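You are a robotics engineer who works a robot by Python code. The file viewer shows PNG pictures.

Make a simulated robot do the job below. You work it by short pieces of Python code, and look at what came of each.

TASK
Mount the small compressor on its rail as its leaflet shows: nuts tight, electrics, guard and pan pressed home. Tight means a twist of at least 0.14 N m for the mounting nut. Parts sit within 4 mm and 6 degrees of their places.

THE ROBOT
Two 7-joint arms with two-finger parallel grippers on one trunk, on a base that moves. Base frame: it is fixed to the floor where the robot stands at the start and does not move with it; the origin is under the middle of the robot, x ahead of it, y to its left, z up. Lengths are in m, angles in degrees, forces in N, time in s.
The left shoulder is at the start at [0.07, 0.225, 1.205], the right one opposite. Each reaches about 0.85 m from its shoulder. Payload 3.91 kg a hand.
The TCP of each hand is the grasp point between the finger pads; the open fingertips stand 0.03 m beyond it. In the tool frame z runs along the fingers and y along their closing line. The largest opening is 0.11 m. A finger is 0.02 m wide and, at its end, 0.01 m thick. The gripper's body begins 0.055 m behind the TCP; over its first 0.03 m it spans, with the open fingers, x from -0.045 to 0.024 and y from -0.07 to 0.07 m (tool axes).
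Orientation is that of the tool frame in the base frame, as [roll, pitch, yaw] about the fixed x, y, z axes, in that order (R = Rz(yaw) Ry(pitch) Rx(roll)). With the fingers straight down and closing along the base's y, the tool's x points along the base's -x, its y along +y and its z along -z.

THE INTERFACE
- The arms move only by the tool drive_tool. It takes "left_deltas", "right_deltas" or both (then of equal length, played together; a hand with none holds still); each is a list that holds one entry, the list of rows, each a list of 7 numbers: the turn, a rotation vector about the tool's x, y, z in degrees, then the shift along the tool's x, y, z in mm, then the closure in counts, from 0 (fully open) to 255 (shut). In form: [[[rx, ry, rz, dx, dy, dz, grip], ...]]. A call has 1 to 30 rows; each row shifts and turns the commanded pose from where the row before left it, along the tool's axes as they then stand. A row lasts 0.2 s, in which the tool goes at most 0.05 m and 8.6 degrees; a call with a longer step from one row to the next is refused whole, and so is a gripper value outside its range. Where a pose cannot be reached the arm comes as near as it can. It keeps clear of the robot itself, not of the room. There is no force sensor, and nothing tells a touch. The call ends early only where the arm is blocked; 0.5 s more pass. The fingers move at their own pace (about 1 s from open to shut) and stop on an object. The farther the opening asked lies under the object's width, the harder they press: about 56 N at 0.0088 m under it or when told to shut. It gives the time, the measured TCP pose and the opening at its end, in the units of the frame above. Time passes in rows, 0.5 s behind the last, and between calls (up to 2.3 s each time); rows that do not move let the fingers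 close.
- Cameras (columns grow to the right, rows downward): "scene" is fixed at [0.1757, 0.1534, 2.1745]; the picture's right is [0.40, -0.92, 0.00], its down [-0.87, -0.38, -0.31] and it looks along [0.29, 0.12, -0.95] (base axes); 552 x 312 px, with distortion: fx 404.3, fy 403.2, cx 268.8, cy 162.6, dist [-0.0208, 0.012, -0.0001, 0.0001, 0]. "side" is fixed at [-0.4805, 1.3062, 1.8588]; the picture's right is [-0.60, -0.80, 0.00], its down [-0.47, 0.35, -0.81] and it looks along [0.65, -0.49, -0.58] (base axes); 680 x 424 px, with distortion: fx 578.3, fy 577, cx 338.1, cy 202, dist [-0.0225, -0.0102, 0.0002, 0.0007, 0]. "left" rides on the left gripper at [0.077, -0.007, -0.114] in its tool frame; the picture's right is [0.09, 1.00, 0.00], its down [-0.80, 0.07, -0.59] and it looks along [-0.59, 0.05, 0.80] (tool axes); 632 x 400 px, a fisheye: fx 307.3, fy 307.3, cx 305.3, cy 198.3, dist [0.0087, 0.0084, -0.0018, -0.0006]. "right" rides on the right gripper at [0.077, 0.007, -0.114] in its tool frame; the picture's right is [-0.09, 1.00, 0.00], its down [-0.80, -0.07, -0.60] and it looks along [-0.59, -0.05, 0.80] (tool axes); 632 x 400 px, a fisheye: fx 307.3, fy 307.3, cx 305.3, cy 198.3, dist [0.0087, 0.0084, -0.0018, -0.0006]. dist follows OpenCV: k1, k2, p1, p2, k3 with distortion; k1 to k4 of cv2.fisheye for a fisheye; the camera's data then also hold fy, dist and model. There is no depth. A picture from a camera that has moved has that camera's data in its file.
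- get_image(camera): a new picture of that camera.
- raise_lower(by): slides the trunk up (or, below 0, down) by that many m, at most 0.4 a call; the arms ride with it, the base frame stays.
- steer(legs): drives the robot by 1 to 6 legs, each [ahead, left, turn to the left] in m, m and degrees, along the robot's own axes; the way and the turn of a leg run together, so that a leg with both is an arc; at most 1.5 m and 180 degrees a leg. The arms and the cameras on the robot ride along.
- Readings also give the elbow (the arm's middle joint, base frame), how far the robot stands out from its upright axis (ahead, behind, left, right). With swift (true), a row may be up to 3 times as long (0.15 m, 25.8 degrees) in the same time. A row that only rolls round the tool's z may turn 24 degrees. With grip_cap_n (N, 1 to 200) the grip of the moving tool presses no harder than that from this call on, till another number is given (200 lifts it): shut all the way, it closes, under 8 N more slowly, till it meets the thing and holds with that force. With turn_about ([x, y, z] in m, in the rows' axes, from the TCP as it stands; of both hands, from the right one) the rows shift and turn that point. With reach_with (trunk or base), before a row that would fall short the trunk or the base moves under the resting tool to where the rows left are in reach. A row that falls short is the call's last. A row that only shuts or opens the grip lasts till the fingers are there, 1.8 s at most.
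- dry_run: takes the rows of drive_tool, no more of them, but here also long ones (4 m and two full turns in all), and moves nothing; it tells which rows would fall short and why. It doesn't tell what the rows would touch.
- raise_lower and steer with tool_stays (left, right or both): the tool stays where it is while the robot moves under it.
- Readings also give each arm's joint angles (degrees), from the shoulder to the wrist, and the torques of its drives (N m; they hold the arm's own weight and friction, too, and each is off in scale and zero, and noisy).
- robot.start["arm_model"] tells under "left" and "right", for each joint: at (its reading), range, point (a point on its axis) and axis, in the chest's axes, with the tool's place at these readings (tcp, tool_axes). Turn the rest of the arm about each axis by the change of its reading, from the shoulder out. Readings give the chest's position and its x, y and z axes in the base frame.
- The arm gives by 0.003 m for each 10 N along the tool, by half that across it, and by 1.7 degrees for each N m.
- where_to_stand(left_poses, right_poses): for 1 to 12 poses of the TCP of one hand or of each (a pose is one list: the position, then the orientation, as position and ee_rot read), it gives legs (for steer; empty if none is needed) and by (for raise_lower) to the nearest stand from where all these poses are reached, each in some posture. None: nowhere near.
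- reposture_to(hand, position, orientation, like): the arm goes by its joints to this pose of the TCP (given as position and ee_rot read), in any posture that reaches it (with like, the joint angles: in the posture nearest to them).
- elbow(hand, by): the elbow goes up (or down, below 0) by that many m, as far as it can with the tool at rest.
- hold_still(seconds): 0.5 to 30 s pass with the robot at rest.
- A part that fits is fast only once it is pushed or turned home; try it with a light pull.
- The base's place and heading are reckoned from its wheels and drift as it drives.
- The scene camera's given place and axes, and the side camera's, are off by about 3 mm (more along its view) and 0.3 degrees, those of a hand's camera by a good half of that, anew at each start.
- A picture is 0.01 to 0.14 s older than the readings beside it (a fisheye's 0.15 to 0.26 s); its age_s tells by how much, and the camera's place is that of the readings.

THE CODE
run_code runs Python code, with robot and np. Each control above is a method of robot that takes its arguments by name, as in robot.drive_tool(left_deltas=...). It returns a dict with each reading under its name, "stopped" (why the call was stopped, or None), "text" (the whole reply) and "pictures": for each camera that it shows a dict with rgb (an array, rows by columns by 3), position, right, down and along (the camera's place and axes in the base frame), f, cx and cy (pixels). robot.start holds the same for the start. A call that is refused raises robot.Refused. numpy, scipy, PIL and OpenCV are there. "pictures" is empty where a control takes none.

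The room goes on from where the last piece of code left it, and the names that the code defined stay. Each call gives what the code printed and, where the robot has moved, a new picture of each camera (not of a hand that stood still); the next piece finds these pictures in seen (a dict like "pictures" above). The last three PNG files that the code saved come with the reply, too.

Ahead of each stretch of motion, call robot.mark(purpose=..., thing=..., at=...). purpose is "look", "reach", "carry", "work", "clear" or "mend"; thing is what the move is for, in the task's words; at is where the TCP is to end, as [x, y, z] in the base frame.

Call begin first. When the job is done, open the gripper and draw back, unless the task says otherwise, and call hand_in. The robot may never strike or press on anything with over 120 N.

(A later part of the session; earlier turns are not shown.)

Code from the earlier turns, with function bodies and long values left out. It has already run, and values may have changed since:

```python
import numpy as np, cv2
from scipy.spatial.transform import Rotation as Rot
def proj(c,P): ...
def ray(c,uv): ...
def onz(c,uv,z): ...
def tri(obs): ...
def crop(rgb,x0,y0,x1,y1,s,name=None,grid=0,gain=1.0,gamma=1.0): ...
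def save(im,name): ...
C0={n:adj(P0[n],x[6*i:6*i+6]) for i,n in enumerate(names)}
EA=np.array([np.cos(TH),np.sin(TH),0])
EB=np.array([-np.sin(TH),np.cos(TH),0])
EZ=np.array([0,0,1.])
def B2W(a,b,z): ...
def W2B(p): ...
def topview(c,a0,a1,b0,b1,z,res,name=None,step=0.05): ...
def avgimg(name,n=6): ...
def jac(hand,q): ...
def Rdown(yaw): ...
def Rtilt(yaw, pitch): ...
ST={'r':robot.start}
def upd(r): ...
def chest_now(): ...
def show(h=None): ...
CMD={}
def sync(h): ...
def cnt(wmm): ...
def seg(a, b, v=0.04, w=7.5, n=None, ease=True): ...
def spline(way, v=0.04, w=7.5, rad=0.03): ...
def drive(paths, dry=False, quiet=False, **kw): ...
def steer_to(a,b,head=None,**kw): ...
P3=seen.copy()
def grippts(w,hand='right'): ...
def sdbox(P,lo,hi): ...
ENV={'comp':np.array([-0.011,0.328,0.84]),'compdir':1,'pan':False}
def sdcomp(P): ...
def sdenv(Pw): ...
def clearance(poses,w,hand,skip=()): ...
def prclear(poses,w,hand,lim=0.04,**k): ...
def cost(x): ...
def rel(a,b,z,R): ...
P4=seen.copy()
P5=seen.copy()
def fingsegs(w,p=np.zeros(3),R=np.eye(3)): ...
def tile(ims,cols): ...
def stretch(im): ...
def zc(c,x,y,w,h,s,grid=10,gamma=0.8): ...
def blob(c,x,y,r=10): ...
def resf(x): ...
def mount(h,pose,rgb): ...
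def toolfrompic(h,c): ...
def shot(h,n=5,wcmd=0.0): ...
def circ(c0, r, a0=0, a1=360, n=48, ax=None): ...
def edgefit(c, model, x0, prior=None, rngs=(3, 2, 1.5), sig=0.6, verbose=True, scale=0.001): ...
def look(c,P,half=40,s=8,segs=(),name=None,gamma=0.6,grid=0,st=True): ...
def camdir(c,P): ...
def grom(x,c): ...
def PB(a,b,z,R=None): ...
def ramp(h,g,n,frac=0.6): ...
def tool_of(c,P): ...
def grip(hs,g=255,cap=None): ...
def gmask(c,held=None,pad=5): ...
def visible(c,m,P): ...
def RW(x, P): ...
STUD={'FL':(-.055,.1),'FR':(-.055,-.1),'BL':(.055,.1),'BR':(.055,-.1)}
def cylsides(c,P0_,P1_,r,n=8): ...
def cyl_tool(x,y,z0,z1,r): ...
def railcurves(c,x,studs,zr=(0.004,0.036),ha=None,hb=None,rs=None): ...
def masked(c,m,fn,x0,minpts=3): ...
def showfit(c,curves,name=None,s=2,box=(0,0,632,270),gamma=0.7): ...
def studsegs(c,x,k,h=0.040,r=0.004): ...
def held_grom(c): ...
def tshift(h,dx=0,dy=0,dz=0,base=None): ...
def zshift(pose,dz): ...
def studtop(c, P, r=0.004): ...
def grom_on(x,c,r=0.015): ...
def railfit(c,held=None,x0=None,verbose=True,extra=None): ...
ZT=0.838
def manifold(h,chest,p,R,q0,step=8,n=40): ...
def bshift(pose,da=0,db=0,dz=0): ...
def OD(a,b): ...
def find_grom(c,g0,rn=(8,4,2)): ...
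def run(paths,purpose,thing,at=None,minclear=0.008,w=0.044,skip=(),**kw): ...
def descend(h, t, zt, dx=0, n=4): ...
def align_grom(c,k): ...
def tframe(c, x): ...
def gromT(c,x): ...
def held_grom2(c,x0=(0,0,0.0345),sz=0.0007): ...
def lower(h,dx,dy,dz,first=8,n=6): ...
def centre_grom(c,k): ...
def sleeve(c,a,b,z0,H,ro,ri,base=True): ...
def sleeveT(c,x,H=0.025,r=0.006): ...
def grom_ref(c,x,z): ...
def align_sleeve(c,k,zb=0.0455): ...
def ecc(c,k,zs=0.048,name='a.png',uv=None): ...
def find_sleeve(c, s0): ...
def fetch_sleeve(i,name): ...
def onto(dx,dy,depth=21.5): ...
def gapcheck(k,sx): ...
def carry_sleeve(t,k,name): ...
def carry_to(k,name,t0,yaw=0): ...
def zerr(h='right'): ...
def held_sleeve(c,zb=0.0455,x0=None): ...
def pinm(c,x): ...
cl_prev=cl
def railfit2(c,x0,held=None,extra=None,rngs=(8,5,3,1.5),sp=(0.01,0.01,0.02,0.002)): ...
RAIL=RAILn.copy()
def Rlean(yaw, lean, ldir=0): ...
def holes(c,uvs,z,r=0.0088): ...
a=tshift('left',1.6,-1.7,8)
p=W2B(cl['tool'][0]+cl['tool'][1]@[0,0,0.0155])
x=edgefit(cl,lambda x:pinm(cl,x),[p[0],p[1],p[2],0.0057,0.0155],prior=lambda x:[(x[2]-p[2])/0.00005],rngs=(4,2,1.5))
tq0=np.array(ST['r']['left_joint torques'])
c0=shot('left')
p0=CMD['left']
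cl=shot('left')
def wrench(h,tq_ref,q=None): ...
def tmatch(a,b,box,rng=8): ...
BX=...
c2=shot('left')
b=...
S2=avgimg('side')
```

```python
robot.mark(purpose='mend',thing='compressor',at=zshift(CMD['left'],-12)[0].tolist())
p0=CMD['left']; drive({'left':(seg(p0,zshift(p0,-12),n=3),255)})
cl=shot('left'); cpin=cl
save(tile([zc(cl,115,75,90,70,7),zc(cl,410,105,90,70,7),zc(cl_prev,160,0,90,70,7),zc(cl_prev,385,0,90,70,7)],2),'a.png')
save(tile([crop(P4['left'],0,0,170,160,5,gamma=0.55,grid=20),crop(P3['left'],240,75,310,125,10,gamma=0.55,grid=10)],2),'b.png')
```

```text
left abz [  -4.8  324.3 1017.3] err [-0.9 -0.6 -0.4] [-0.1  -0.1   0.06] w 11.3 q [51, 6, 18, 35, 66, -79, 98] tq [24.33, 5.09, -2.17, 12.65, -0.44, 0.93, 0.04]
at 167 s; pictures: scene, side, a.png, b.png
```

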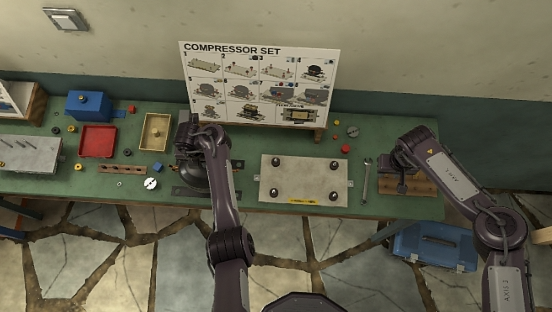

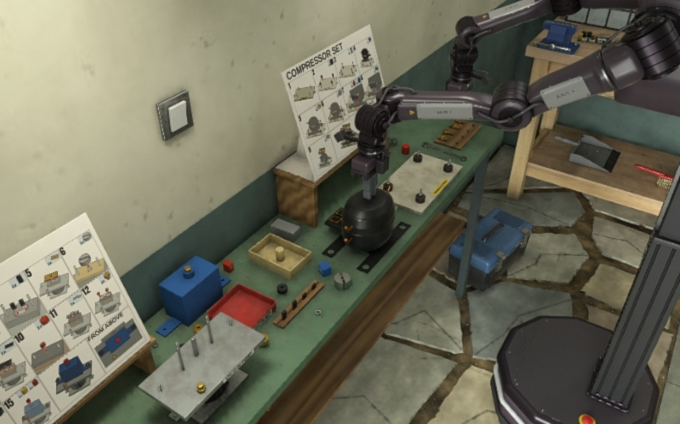

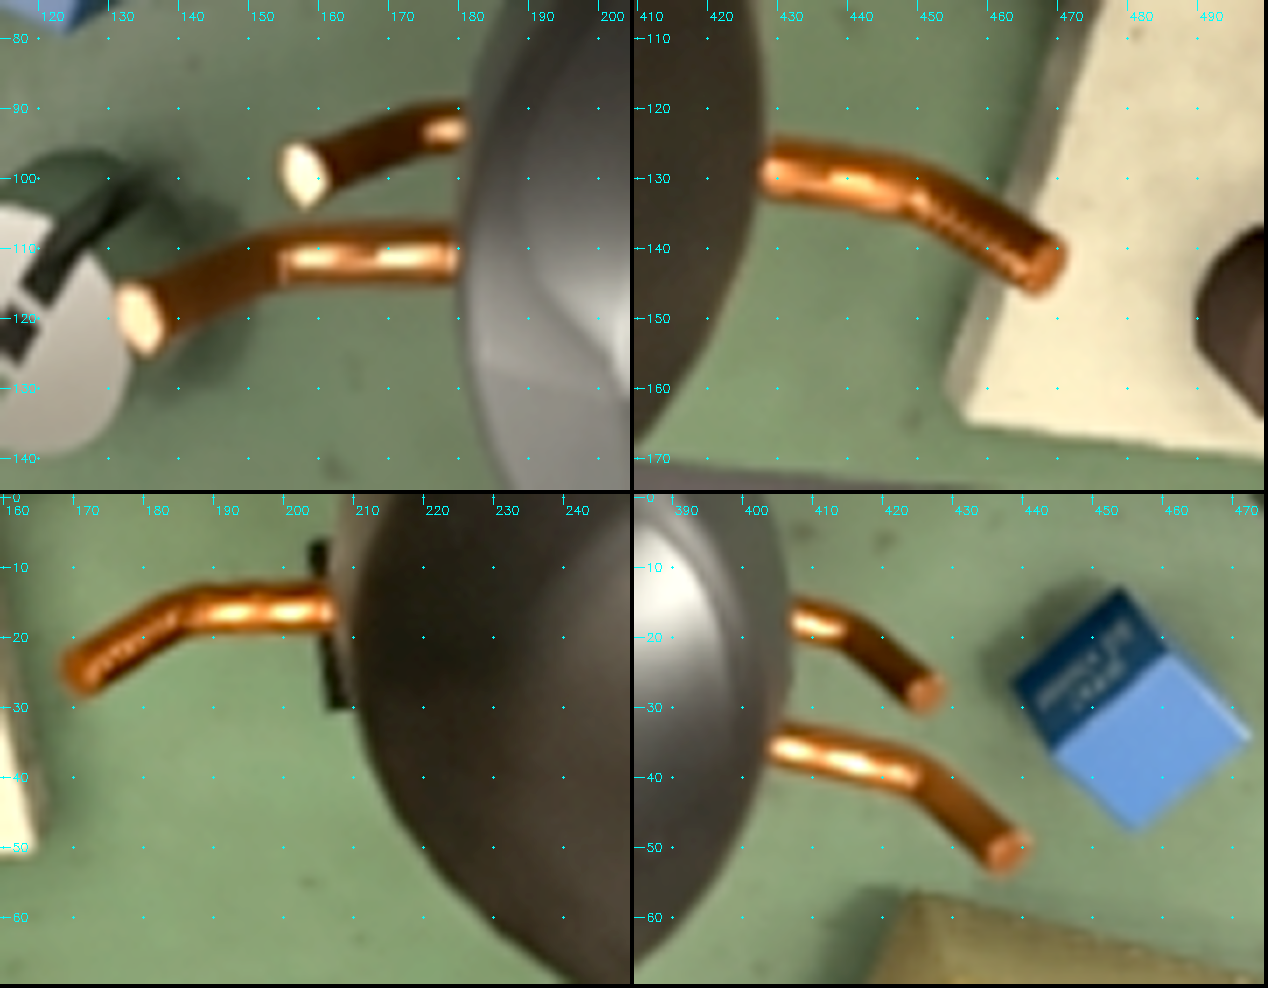

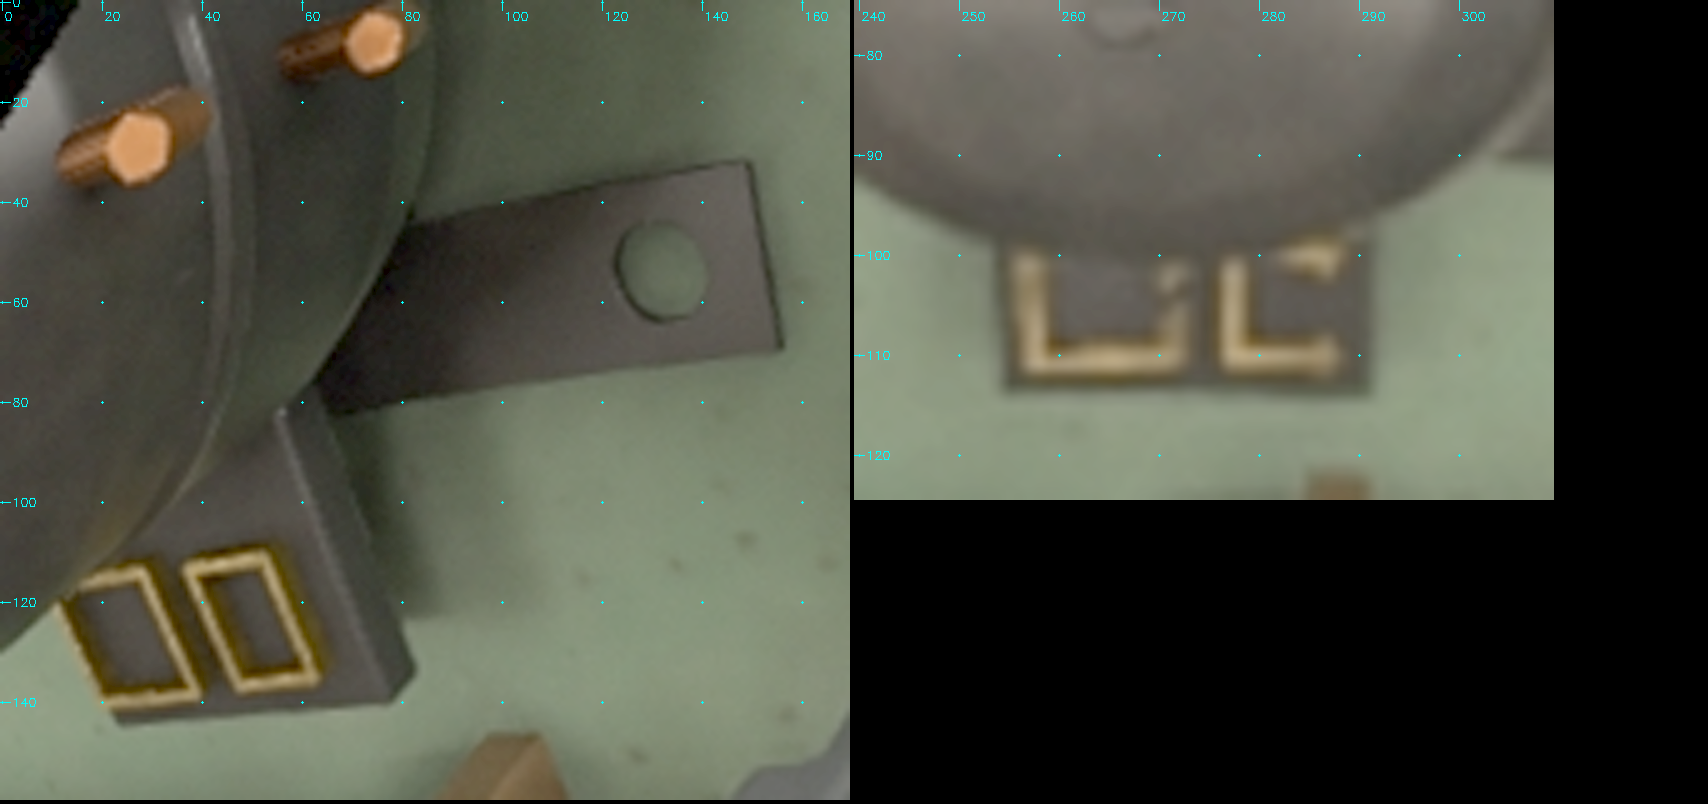

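```python
for k,a,b in[('R bend',(449,131.7),(185.5,16)),('R end',(468.3,142.3),(171,25.5)),('R root',(428,128.5),(206,15.8)),('LU bend',(153,111),(425,39.3)),('LU end',(134.3,120.2),(437.8,50.7)),('LU root',(180,110.5),(404,35.3)),('LL bend',(174,93.5),(414,18.6)),('LL end',(158,99.3),(426,27.8))]:
    p,e=tri([(cpin,a),(cl_prev,b)]); print(k,((W2B(p)-ENV['comp'])*1000).round(1),e)
def remount(h,c,w=0.11):
    o=mount(h,toolfrompic(h,c),c['rgb']); o['w']=w; return o
L4=remount('left',P4['left']); L3=remount('left',P3['left']); L5=remount('left',P5['left'])
c0_=np.array([-0.0085,0.324,0.838])
print('hole in L4',W2B(onz(L4,(131.8,53.7),0.841)).round(4),'hole in L5',W2B(onz(L5,(101,37.5),0.841)).round(4))
for k,a,b in[('shelf corner L',(78,139.5),(291.2,113.8)),('shelf corner R',(23.2,144.3),(254.3,113.5)),('red socket out L',(63.7,136.7),(288,111.8)),('red socket out R',(47,137.7),(276.2,111.8)),('blue out L',(39.5,139.3),(272.7,111.8)),('blue out R',(20,141.3),(256.4,111.8))]:
    p,e=tri([(L4,a),(L3,b)]); print(k,((W2B(p)-c0_)*1000).round(1),e)
for k in('pin','tab','nut','blue'): print(k,tmatch(c2,cpin,BX[k]))
```

```text
R bend [   0.6 -103.   101.4] [[0.9, 0.1], [0.7, -0.3]]
R end [   1.  -111.2  116.9] [[0.5, 0.1], [0.4, -0.2]]
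R root [  1.1 -84.9 102. ] [[0.1, 0.0], [0.1, -0.0]]
LU bend [  3.4 104.6 101.9] [[1.3, -0.2], [1.0, 0.5]]
LU end [  3.3 112.1 117.6] [[0.7, -0.1], [0.5, 0.3]]
LU root [  3.5  84.3 102.3] [[0.9, -0.1], [0.6, 0.3]]
LL bend [  3.2 103.8  62.7] [[1.4, -0.1], [1.1, 0.5]]
LL end [  3.5 112.2  77. ] [[0.8, -0.1], [0.6, 0.3]]
hole in L4 [0.0482 0.4227 0.841 ] hole in L5 [0.0489 0.4214 0.841 ]
shelf corner L [115.8  39.3  39.6] [[-0.1, -0.3], [0.0, 0.1]]
shelf corner R [114.7 -42.6  40.5] [[-0.1, -0.2], [0.0, 0.1]]
red socket out L [106.8  32.5  48.6] [[0.2, 0.6], [-0.0, -0.2]]
red socket out R [107.8   6.6  46.1] [[0.2, 0.7], [-0.1, -0.3]]
blue out L [106.5  -0.7  49.6] [[0.2, 0.7], [-0.1, -0.3]]
blue out R [107.8 -36.8  46.5] [[0.1, 0.4], [-0.0, -0.2]]
pin (0.0, -0.12, 0.99)
tab (-0.12, 1.0, 0.99)
nut (0.12, -0.12, 0.99)
blue (0.38, 0.12, 1.0)
at 167 s; pictures: none, as the robot has not moved
```

```python
print('left elbow',W2B(ST['r']['left_elbow']).round(3),'right elbow',W2B(ST['r']['right_elbow']).round(3))
robot.mark(purpose='mend',thing='compressor',at=B2W(-0.006,0.3235,1.045).tolist())
grip(['left'],cnt(26))
p0=CMD['left']; pl=spline([p0,zshift(p0,22),PB(-0.006,0.3235,1.048,Rdown(135))],v=0.03,w=7.5,rad=0.008)
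run({'left':(pl,None)},'mend','compressor',w=0.026,minclear=-0.005)
robot.mark(purpose='reach',thing='compressor',at=B2W(-0.006,0.3235,1.014).tolist())
steer_to(-0.54,0.22,tool_stays='both'); show()
print('left elbow',W2B(ST['r']['left_elbow']).round(3),'right elbow',W2B(ST['r']['right_elbow']).round(3))
```

```text
left elbow [-0.296  0.181  1.265] right elbow [-0.249 -0.358  1.376]
left abz [  -4.6  322.8 1017.9] err [-0.7 -2.2  0.2] [-0.    0.1   0.16] w 26.5 q [51, 6, 18, 36, 66, -79, 98] tq [17.19, 2.48, -1.51, 8.07, 0.05, -0.18, -0.06]
clear left {'shell': (24, 'tip', 0), 'pin': (11, 'tip', 0)}
dry: every row is in reach
left abz [  -8.4  321.6 1048.3] err [-2.4 -1.9  0.3] [0.1  0.2  0.06] w 26.5 q [44, 10, 4, 48, 60, -95, 65] tq [16.52, 3.82, -0.16, 8.17, 0.1, -0.19, -0.08]
left abz [ -10.6  316.  1049.1] rot [134.9  -0.    0.1] w 26.5 q [32.9, 4.7, -43.6, 74.3, 76.3, -115.7, 97.5] tq [13.44, -1.78, 3.62, 7.37, 0.01, -0.1, -0.06]
right abz [  -4.9 -264.   991.3] rot [ 0.2 -0.  -0.1] w 38.5 q [80.7, 48.4, -117.5, 50.9, -58.1, 15.7, 98.4] tq [19.47, 1.74, 7.44, -1.64, -0.09, 0.0, 0.11]
t 177.6 chest [-532.  216. 1439.] head [-0.009, 0.2198, 19.8]
left elbow [-0.294  0.456  1.196] right elbow [-0.262 -0.218  1.397]
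at 178 s; pictures: scene, right, left, side
```

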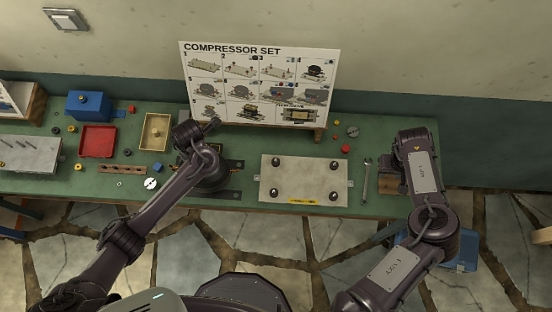

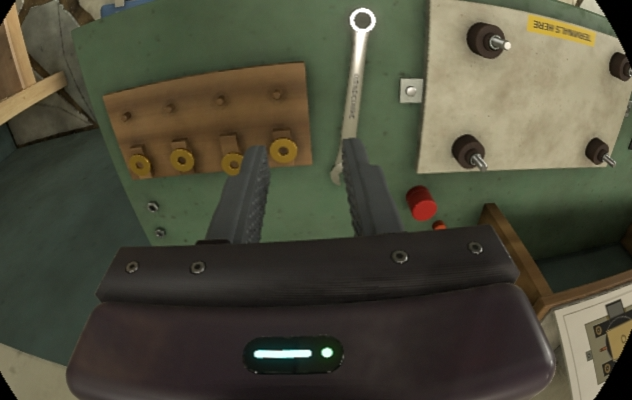

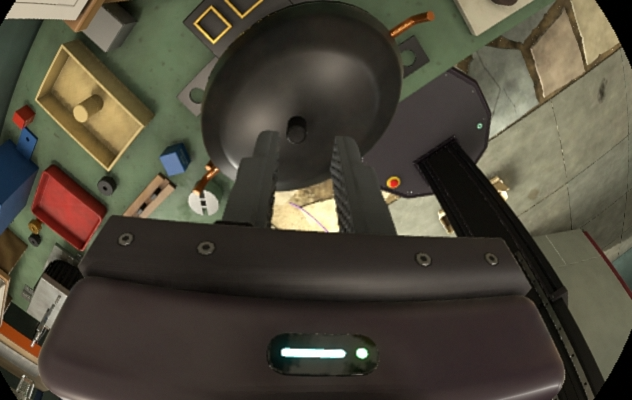

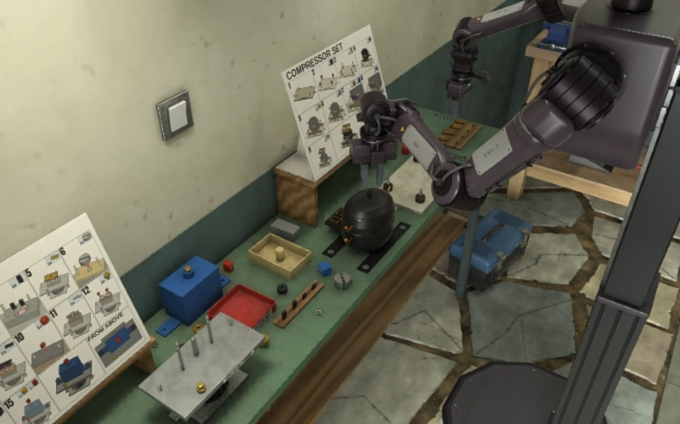

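```python
cl=shot('left'); cr=shot('right')
for h,c in(('left',cl),('right',cr)): CMD[h]=(c['p1'],CMD[h][1])
ex=[np.concatenate([circ(RW(RAIL,[*STUD[j],z])[0],0.018) for z in(0,0.02,0.04)]) for j in STUD]
x,mod=railfit2(cr,RAIL,extra=ex); print('rail',(x*1000).round(2)); RAIL=x
def find_pin(c,uv,z):
    p=W2B(onz(c,uv,z)); x=edgefit(c,lambda x:pinm(c,np.r_[x,z,0.0057,0.0155]),p[:2],rngs=(3,2,1.5)); t=tool_of(c,B2W(*x,z))*1000
    print('pin',(x*1000).round(2),'in tool',t.round(2)); look(c,B2W(*x,z),25,10,pinm(c,np.r_[x,z,0.0057,0.0155]),'b.png'); return x,t
pc,t=find_pin(cl,(295.5,133.5),0.999)
print('tube end',W2B(onz(cl,(430,16),0.955)).round(4),'hole',W2B(onz(cl,(197.5,96),0.841)).round(4),W2B(onz(cl,(408,58),0.841)).round(4))
def AZ(az): return np.cos(np.radians(az))*EA+np.sin(np.radians(az))*EB
def tipat(P,R): return (np.asarray(P)-R[:,2]*0.03,R)
def radial(cen,az,r,z,pitch):
    R=Rtilt(az+180,pitch); return tipat(B2W(cen[0],cen[1],z)+AZ(az)*r,R)
def liftpose(h,cen,dz=0,lean=60,yawc=0,r=0.0955,beyond=0.012):
    # fingers round the pipe stub, leaning toward the robot
    s=1 if h=='left' else -1; R=Rlean(-90*s+yawc,lean,yawc); P=B2W(cen[0],cen[1],ZT+0.101+dz)+AZ(90*s+yawc)*r
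    return tipat(P+R[:,2]*beyond,R)
cen=pc.copy()
A_=[radial(cen,az,0.098,ZT+0.093,30) for az in np.linspace(-90,-170,5)]
B_=[radial(cen,az,0.098,ZT+0.028,25) for az in np.linspace(-80,-180,6)]
pinp=lambda yaw:PB(cen[0],cen[1],1.014,Rdown(yaw))
R_way=[PB(-0.005,0.0,1.0,Rtilt(50,15)),zshift(A_[0],35)]+A_+[zshift(A_[-1],40),radial(cen,-125,0.17,ZT+0.12,25),radial(cen,-80,0.13,ZT+0.07,25)]+B_
L_way=[CMD['left'],pinp(135)]+[pinp(y) for y in np.linspace(135,55,5)]+[pinp(55)]*3+[pinp(y) for y in np.linspace(55,-45,6)]
R_way+=[radial(cen,-180,0.13,ZT+0.07,25),radial(cen,-140,0.2,ZT+0.14,40),tshift('right',0,0,-50,liftpose('right',cen)),liftpose('right',cen),liftpose('right',cen,0.065),liftpose('right',(0,-0.004),0.065),liftpose('right',(0,-0.004),0.029)]
L_way+=[zshift(pinp(-45),30),PB(-0.06,0.45,1.04,Rlean(-80,35)),tshift('left',0,0,-50,liftpose('left',cen)),liftpose('left',cen),liftpose('left',cen,0.065),liftpose('left',(0,-0.004),0.065),liftpose('left',(0,-0.004),0.029)]
print(len(R_way),len(L_way))
drive({'left':(L_way[:16],None),'right':(R_way[:16],None)},dry=True)
try: drive({'left':(L_way,None),'right':(R_way,None)},dry=True)
except robot.Refused as e: print(e)
```

```text
fit rms px 0.22 used [45, 9, 31, 16, 16]
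rail [ -1.2   -7.36  -6.11 849.95]
  fit rms px 0.45 used [12, 5, 2, 4, 8, 8]
pin [ -7.56 320.61] in tool [-0.71 -5.25 50.38]
tube end [-0.0099  0.2087  0.955 ] hole [0.0482 0.4208 0.841 ] [-0.0652  0.2205  0.841 ]
23 23
dry: left hand would fall short: row 15, 16 (row 15: the arm would meet the robot's body; short by 0.0 m and 10.0 degrees; another posture of the arm reaches the last pose; with reach_with the robot looks for a place from which the rows are in reach)
dry: left hand would fall short: row 15, 16, 17, 18, 19, 23 (row 15: the arm would meet the robot's body; short by 0.0 m and 10.0 degrees; another posture of the arm reaches the last pose; with reach_with the robot looks for a place from which the rows are in reach)
at 178 s; pictures: scene, side, b.png
```

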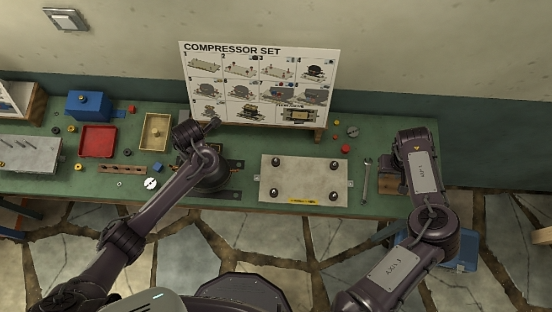

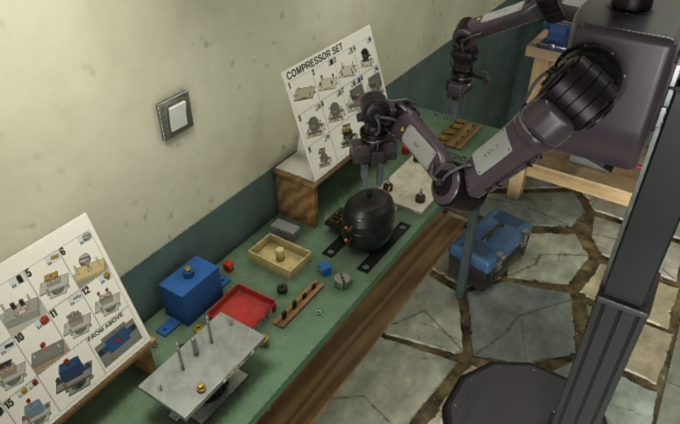

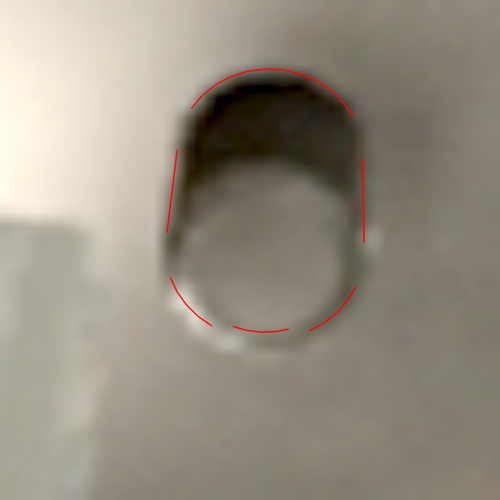

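```python
ENV['comp']=np.array([cen[0]-0.0003,cen[1],0.838])
pl=spline([CMD['left'],PB(cen[0],cen[1],1.04,Rdown(102)),PB(cen[0],cen[1],1.022,Rdown(100))],v=0.02,w=7,rad=0.006)
pre=tshift('right',0,0,-35,radial(cen,-90,0.098,ZT+0.093,30))
pr=spline([CMD['right'],PB(-0.01,0.03,1.0,Rtilt(60,18)),pre],rad=0.03)
run({'left':(pl,None),'right':(pr,ramp('right',cnt(24),len(pr)))},'reach','compressor',w=0.026,minclear=0.002)
cl=shot('left'); cr=shot('right')
```

```text
clear left {'shell': (10, 'tip', 6), 'pin': (7, 'tip', 6)}
clear right {'tubes': (9, 'tip', 14)}
dry: every row is in reach
left abz [  -5.8  322.  1022. ] err [ 1.7  1.4 -0. ] [-0.3  -0.1  -0.14] w 26.5 q [25, -1, -30, 76, 54, -104, 75] tq [13.83, -3.24, 1.61, 7.83, -0.02, -0.12, -0.01]
right abz [ -6.8 191.8 987. ] err [ 0.7  1.6 -0.3] [0.38 0.2  0.14] w 25.0 q [79, 23, -117, 73, -33, 16, 56] tq [20.26, 0.03, 10.64, 0.47, 0.71, 0.27, 0.07]
at 183 s; pictures: scene, right, left, side
```

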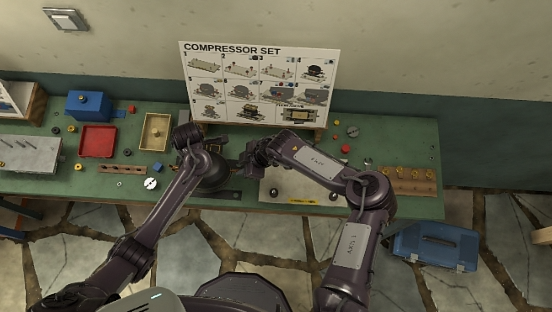

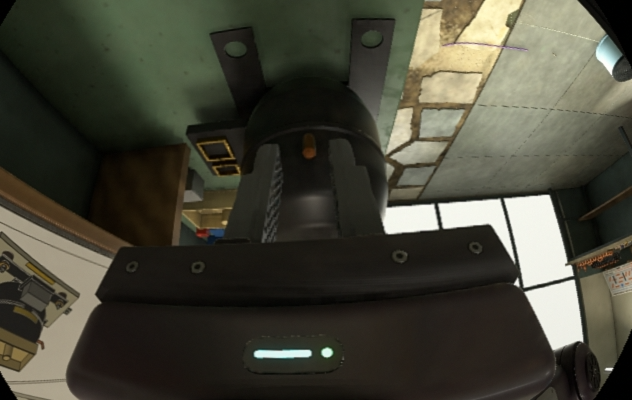

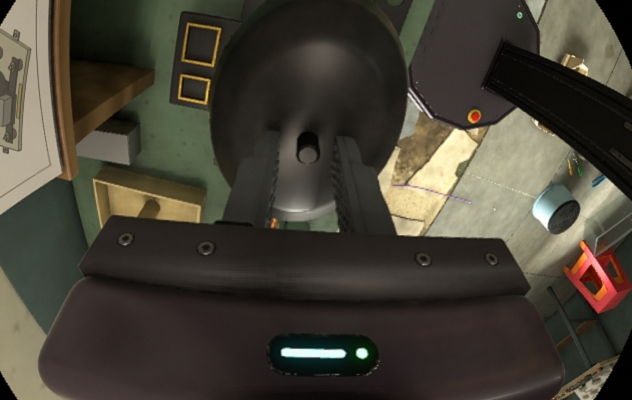

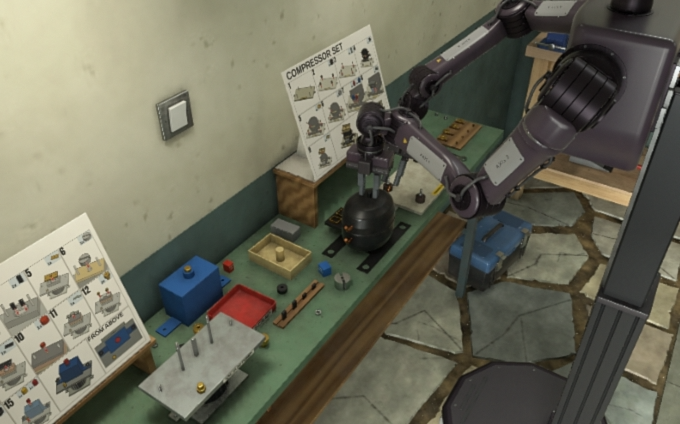

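```python
pc,tp=find_pin(cl,(308,155),0.999)
Hh=holes(cr,[(235,48.5),(371,38)],0.8405,0.0095); print((Hh*1000).round(2))
mid=Hh[:,:2].mean(0); dv=Hh[0,:2]-Hh[1,:2]; yawc=np.degrees(np.arctan2(dv[1],dv[0])); print('centre from holes',(mid+0.1*np.array([-np.sin(np.radians(yawc)),np.cos(np.radians(yawc))])).round(4),yawc,np.linalg.norm(dv))
P=B2W(cen[0],cen[1],ZT+0.117)+AZ(-90)*0.1115; print('stub end expected',proj(cr,P),'in tool',tool_of(cr,P)*1000)
u=ray(cr,(309.3,152.5)); s=np.linalg.norm(P-cr['position']); Pm=cr['position']+u*s; print('seen',W2B(Pm).round(4),tool_of(cr,Pm)*1000)
print('stand leg',W2B(onz(cl,(152,69),ZT)).round(4),W2B(onz(cl,(153,86),ZT)).round(4))
save(zc(cr,270,110,80,80,9),'a.png')
```

```text
fit rms px 0.45 used [12, 5, 3, 5, 8, 8]
pin [ -7.05 320.75] in tool [ 1.49  1.01 23.29]
[[ 46.85 220.66   8.39]
 [-63.29 221.88   8.39]]
centre from holes [-0.0071  0.3213] -0.635087982752806 0.11015022254042148
stub end expected [[307.05042088 151.38366645]] in tool [ 0.40279444  1.26225506 36.42701223]
seen [-0.0087  0.2095  0.9556] [-0.23724872  2.44059933 36.13295769]
stand leg [0.1466 0.3442 0.838 ] [0.1442 0.3625 0.838 ]
at 183 s; pictures: b.png, a.png
```

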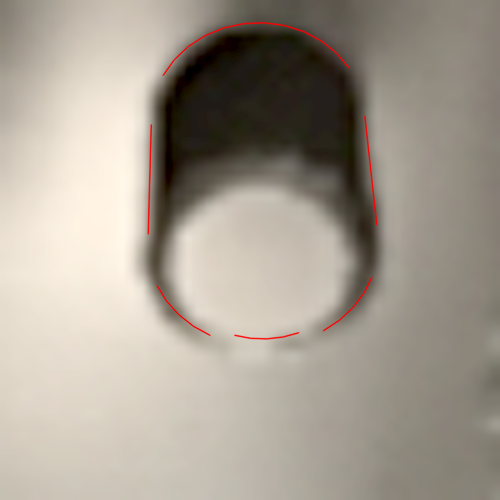

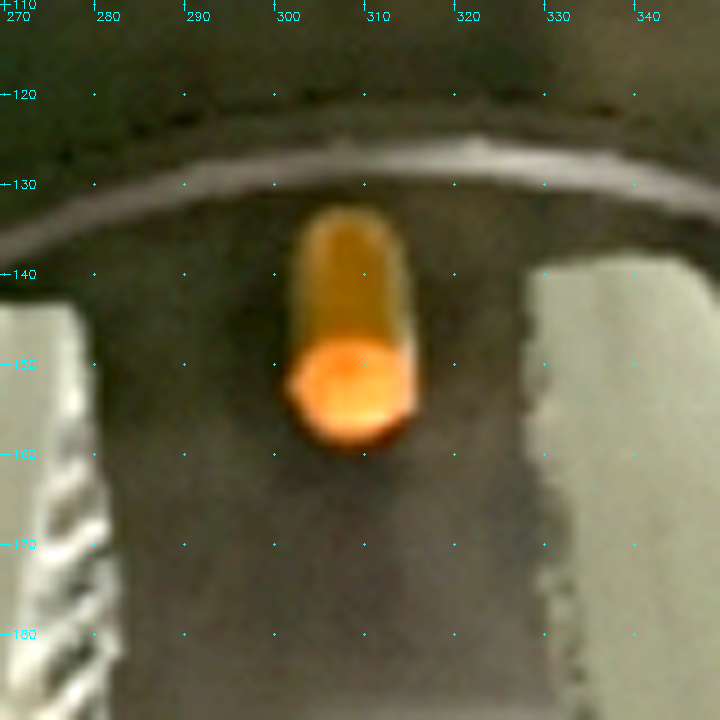

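```python
pl=seg(CMD['left'],tshift('left',0.8,1.0,7.3),n=4); pr=[tshift('right',0,2.2,8)]+seg(tshift('right',0,2.2,8),tshift('right',0,2.2,35),n=3)
run({'left':(pl,None),'right':(pr,None)},'reach','compressor',w=0.025,minclear=-0.003)
tqL=np.array(ST['r']['left_joint torques']); tqR=np.array(ST['r']['right_joint torques'])
grip(['left'],255,200)
grip(['right'],255,15)
cr=shot('right'); save(zc(cr,260,110,90,110,8),'a.png')
```

```text
clear left {'shell': (3, 'tip', 3), 'pin': (6, 'tip', 3)}
clear right {'shell': (9, 'tip', 3), 'tubes': (7, 'tip', 1)}
dry: every row is in reach
left abz [  -5.7  322.3 1013.9] err [ 2.7  2.7 -0.8] [-0.3  -0.1  -0.14] w 26.5 q [25, -2, -29, 75, 54, -103, 74] tq [13.52, -3.6, 1.62, 7.93, -0.06, -0.07, -0.06]
right abz [ -8.3 209.6 956.6] err [ 1.5  2.  -0.4] [0.03 0.2  0.23] w 25.0 q [75, 18, -117, 66, -31, 17, 55] tq [20.7, -0.12, 10.01, 0.55, 0.72, 0.21, 0.08]
left abz [  -6.2  322.5 1013.9] err [ 2.2  2.9 -0.8] [ 0.   -0.   -0.24] w 11.3 q [24, -2, -29, 75, 54, -102, 74] tq [13.77, -2.48, 1.57, 8.59, -0.04, 0.2, -0.03]
right abz [ -8.3 209.6 957.1] err [1.4 2.  0.1] [0.23 0.1  0.23] w 7.1 q [75, 18, -117, 66, -31, 16, 55] tq [20.64, 0.59, 10.01, 0.62, 0.59, 0.11, 0.1]
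at 187 s; pictures: scene, right, left, side, a.png
```

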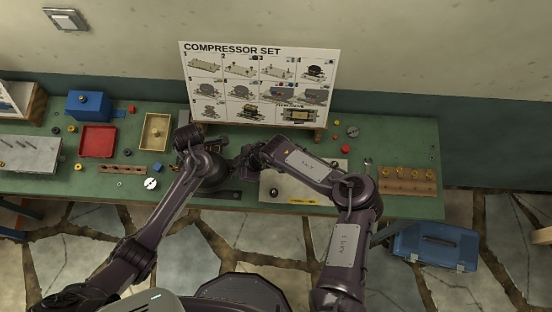

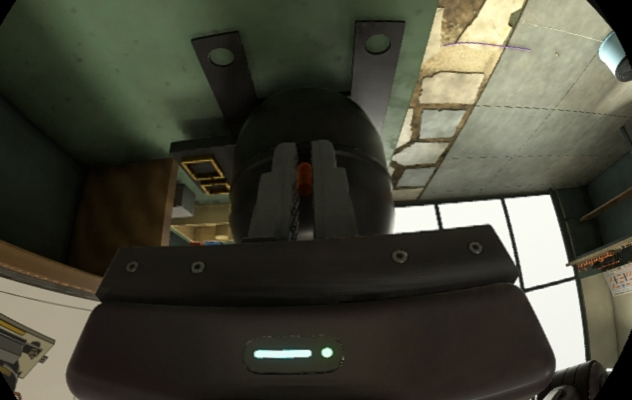

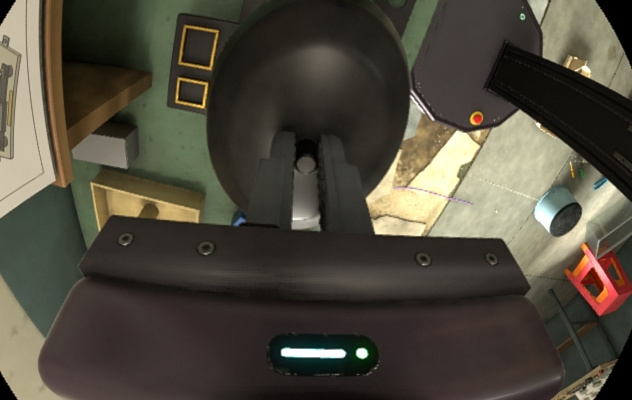

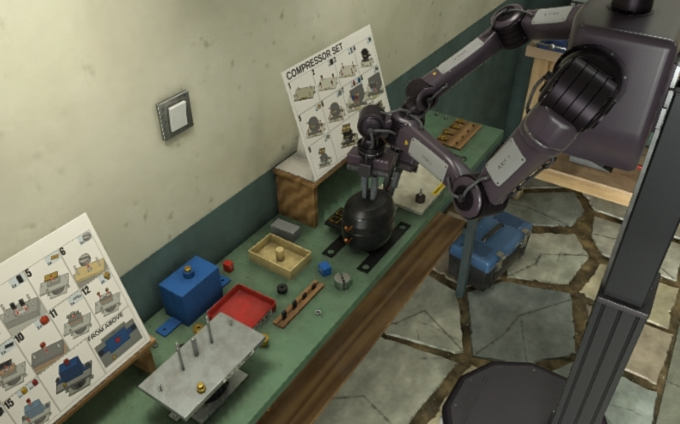

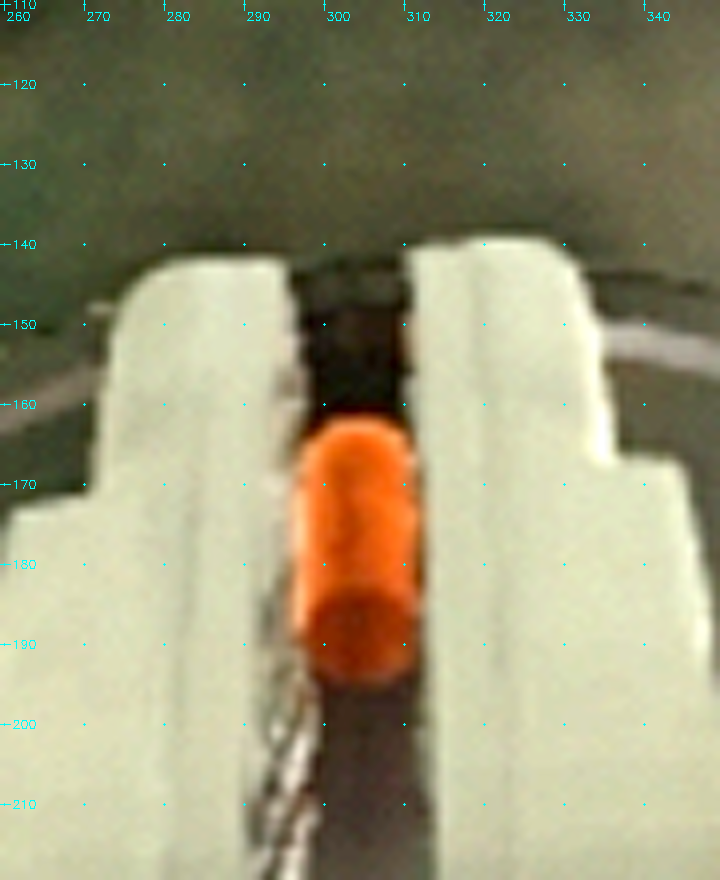

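```python
def about(pose,P,ang,dz=0,shift=(0,0)):
    Rz=Rot.from_euler('z',ang,degrees=True).as_matrix(); return (P+Rz@(pose[0]-P)+EZ*dz/1000+(EA*shift[0]+EB*shift[1])/1000,Rz@pose[1])
L0=CMD['left']; R0=CMD['right']
PL=L0[0]+L0[1]@[0.0,0,0.02]; PRc=B2W(-0.0073-0.0012,0.321-0.0015,0.9)
angs=[0,0,-1.5,-4.5,-8.5,-13,-17,-20]
pl=[about(L0,PL,a,dz=min(7,3.5*(i+1))) for i,a in enumerate(angs)]; pr=[about(R0,PRc,a) for a in angs]
robot.mark(purpose='work',thing='compressor',at=about(R0,PRc,-80)[0].tolist())
drive({'left':(pl,255),'right':(pr,255)},grip_cap_n=200)
print('left force',wrench('left',tqL).round(1),'right force',wrench('right',tqR).round(1))
cl=shot('left'); cr=shot('right')
```

```text
left abz [  -9.6  323.3 1014.8] err [-1.2  3.7 -6.9] [-0.4  -0.2   0.06] w 11.6 q [22, -1, -28, 78, 46, -102, 61] tq [21.05, -5.56, 2.85, 13.24, -0.23, 1.17, -0.13]
right abz [-42.8 215.9 956.8] err [ 5.2  1.1 -0.2] [-0.07  0.2  -0.47] w 7.8 q [71, 26, -112, 82, -28, -5, 71] tq [15.22, -1.8, 9.26, 5.01, 0.43, 0.83, 0.14]
left force [ 5.2 -1.1 12.6] right force [-8.5  1.7 -0.3]
at 189 s; pictures: scene, right, left, side
```

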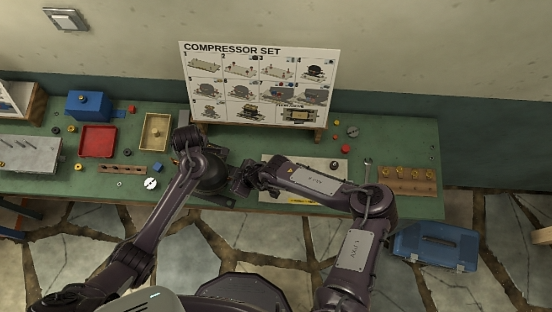

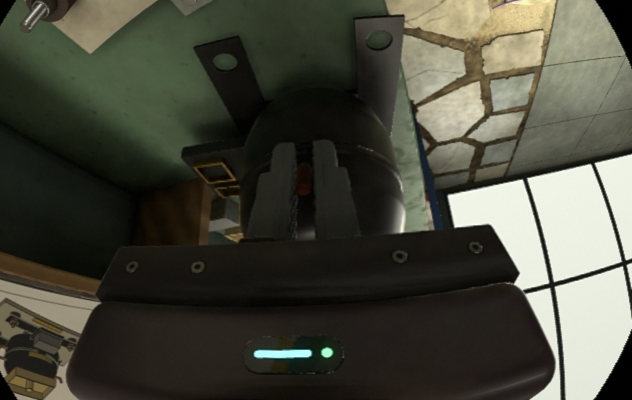

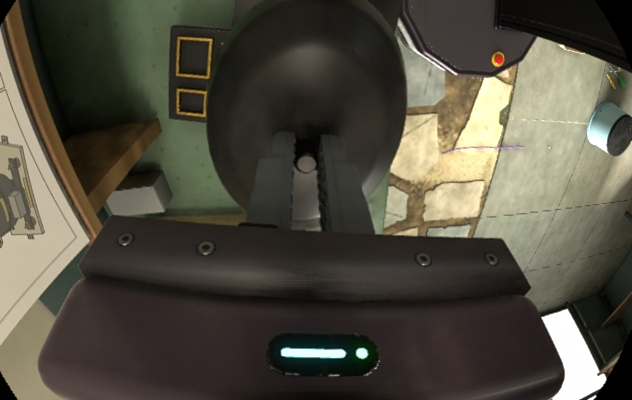

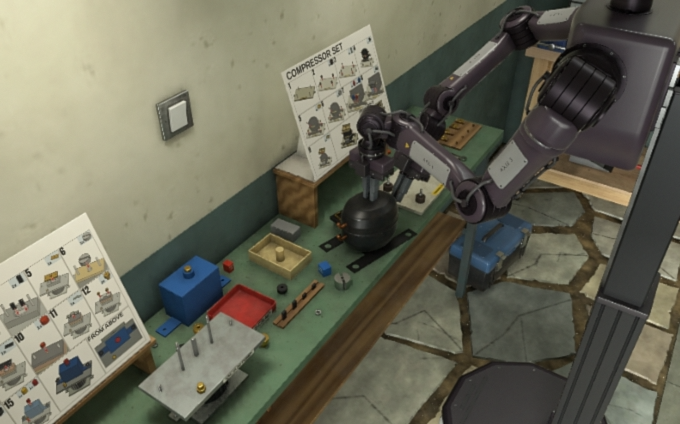

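```python
angs=[-22,-26,-31,-36,-41,-46,-51,-56,-61,-66,-71,-76,-80,-83,-85]
pl=[about(L0,PL,a,dz=7) for a in angs]; pr=[about(R0,PRc,a) for a in angs]
r=drive({'left':(pl,255),'right':(pr,255)},dry=True)
assert 'every row' in r['text']
drive({'left':(pl,255),'right':(pr,255)})
print('left force',wrench('left',tqL).round(1))
cl=shot('left'); cr=shot('right'); Sn=dict(C0['scene']); Sn['rgb']=avgimg('scene')['rgb']
topview(Sn,-0.2,0.25,0.0,0.6,0.842,0.0006,'a.png')
```

```text
dry: every row is in reach
left abz [  -5.7  325.9 1015.8] err [ 2.7  6.3 -5.9] [-0.2   0.1  -0.14] w 11.5 q [19, -3, -19, 82, 16, -101, 18] tq [16.97, -7.78, -0.65, 13.24, -0.33, -0.39, -0.1]
right abz [-117.9  313.3  954.4] err [ 2.1  2.3 -2.6] [-0.92  0.1  -0.55] w 6.7 q [46, 7, -91, 83, -43, -67, 127] tq [13.34, -4.9, 10.49, 6.32, 0.95, -0.2, 0.19]
left force [-5.8 -5.  14. ]
at 192 s; pictures: scene, right, left, side, a.png
```

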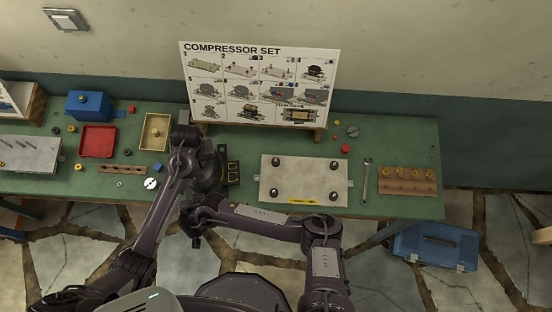

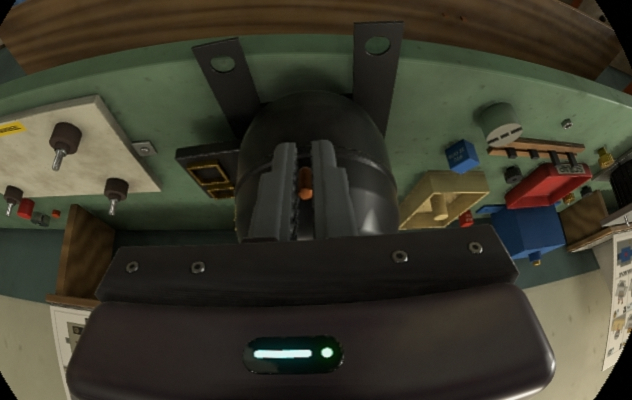

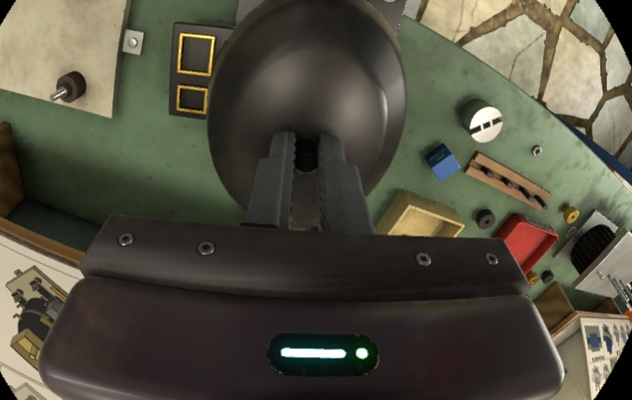

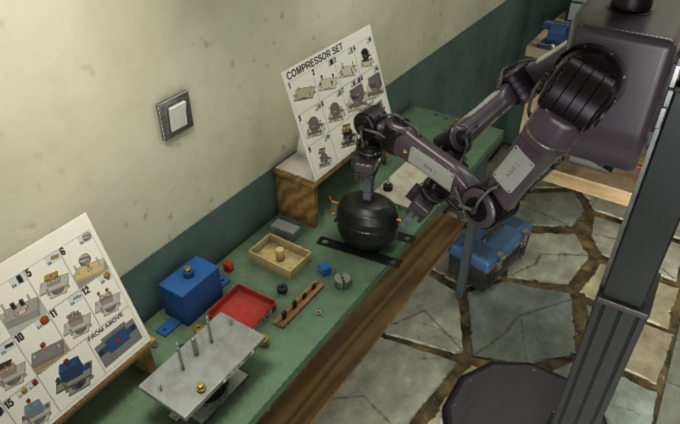

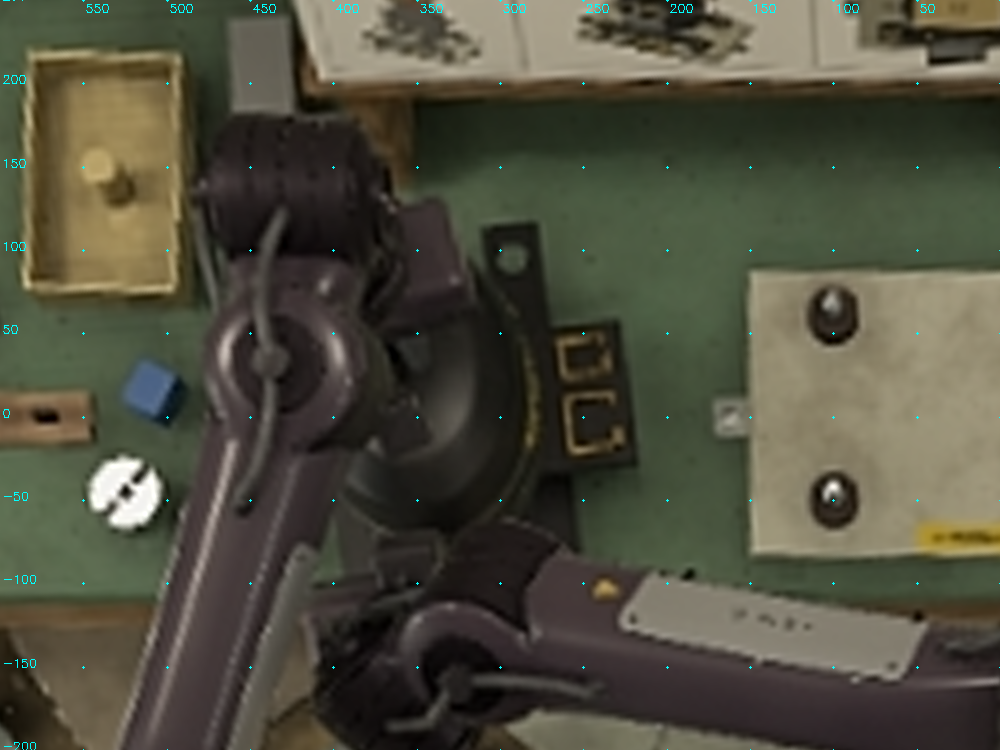

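```python
Hh=holes(cr,[(222,64),(377,45)],0.8405,0.009); print((Hh*1000).round(2))
mid=Hh[:,:2].mean(0); dv=Hh[0,:2]-Hh[1,:2]; yawc=np.degrees(np.arctan2(dv[1],dv[0])); cen=mid+0.1*np.array([-np.sin(np.radians(yawc)),np.cos(np.radians(yawc))]); print('centre',cen.round(4),'shelf azimuth',yawc,np.linalg.norm(dv))
print('shelf corners',[W2B(onz(cl,uv,ZT+0.040)).round(4) for uv in[(175,22),(170,113.5)]],'pin',W2B(cl['tool'][0]).round(4))
def sdcomp(P,old=sdcomp.__defaults__[0] if sdcomp.__defaults__ else sdcomp):
    th=np.radians(ENV.get('yaw',0)); Q=P-ENV['comp']; Q=np.c_[np.cos(th)*Q[:,0]+np.sin(th)*Q[:,1],-np.sin(th)*Q[:,0]+np.cos(th)*Q[:,1],Q[:,2]]
    d=old(Q+ENV['comp'])
    d['shelf']=np.minimum(sdbox(Q,[.05,-.0415,.028],[.116,.0415,.040]),sdbox(Q,[.078,-.036,.04],[.108,.036,.048]))
    tb=lambda s,z:np.minimum(sdbox(Q*[1,s,1],[-.0036,.07,z-.0036],[.0036,.106,z+.0036]),sdbox(Q*[1,s,1],[-.0036,.101,z],[.0036,.1155,z+.019]))
    d['tubes']=np.minimum(np.minimum(tb(-1,.101),tb(1,.101)),tb(1,.062))
    d['straps']=sdbox(np.abs(Q)*[1,1,0]+Q*[0,0,1],[.0385,-.119,0],[.0715,.119,.003])
    return d
ENV['comp']=np.r_[cen,ZT]; ENV['yaw']=yawc
Bp=radial(cen,yawc,0.099,ZT+0.026,25); preB=tshift('right',0,0,-30,Bp)
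p0=CMD['right']; out=tshift('right',0,0,-38)
pr=spline([p0,out,radial(cen,-135,0.135,ZT+0.105,27),radial(cen,yawc-8,0.125,ZT+0.075,25),preB],rad=0.02)
gr=[cnt(25)]*3+ramp('right',cnt(100),len(pr)-3)
prclear(pr[:4],0.025,'right'); prclear(pr[4:],0.1,'right')
L1=CMD['left']; PL1=L1[0]+L1[1]@[0,0,0.02]; Pc=B2W(*cen,0.9); tot=-(180+yawc)-3
angs=np.linspace(0,tot,8)[1:]
prclear([Bp],0.1,'right')
drive({'left':([L1]*len(pr)+[L1]+[about(L1,PL1,a) for a in angs],255),'right':(pr+[Bp]+[about(Bp,Pc,a) for a in angs],None)},dry=True); print(len(pr))
```

```text
[[ -96.67  259.44    8.28]
 [-111.38  368.39    8.36]]
centre [-0.0049  0.3273] shelf azimuth -82.31290106396655 0.10993809756993436
shelf corners [array([-0.0317,  0.207 ,  0.878 ]), array([0.0497, 0.2184, 0.878 ])] pin [-0.006   0.3262  1.0168]
clear right {'shell': (24, 'tip', 0), 'tubes': (3, 'tip', 2)}
clear right {'tubes': (7, 'tip', 0), 'shelf': (13, 'tip', 10)}
clear right {'bench': (20, 'tip', 0), 'shell': (34, 'body', 0), 'shelf': (8, 'tip', 0), 'straps': (33, 'tip', 0)}
dry: left hand would fall short: row 18, 19, 20, 21, 22, 23 (row 18: the arm would meet the robot's body; short by 0.0 m and 3.0 degrees; another posture of the arm reaches the last pose; with reach_with the robot looks for a place from which the rows are in reach)
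15
at 192 s; pictures: scene, side
```

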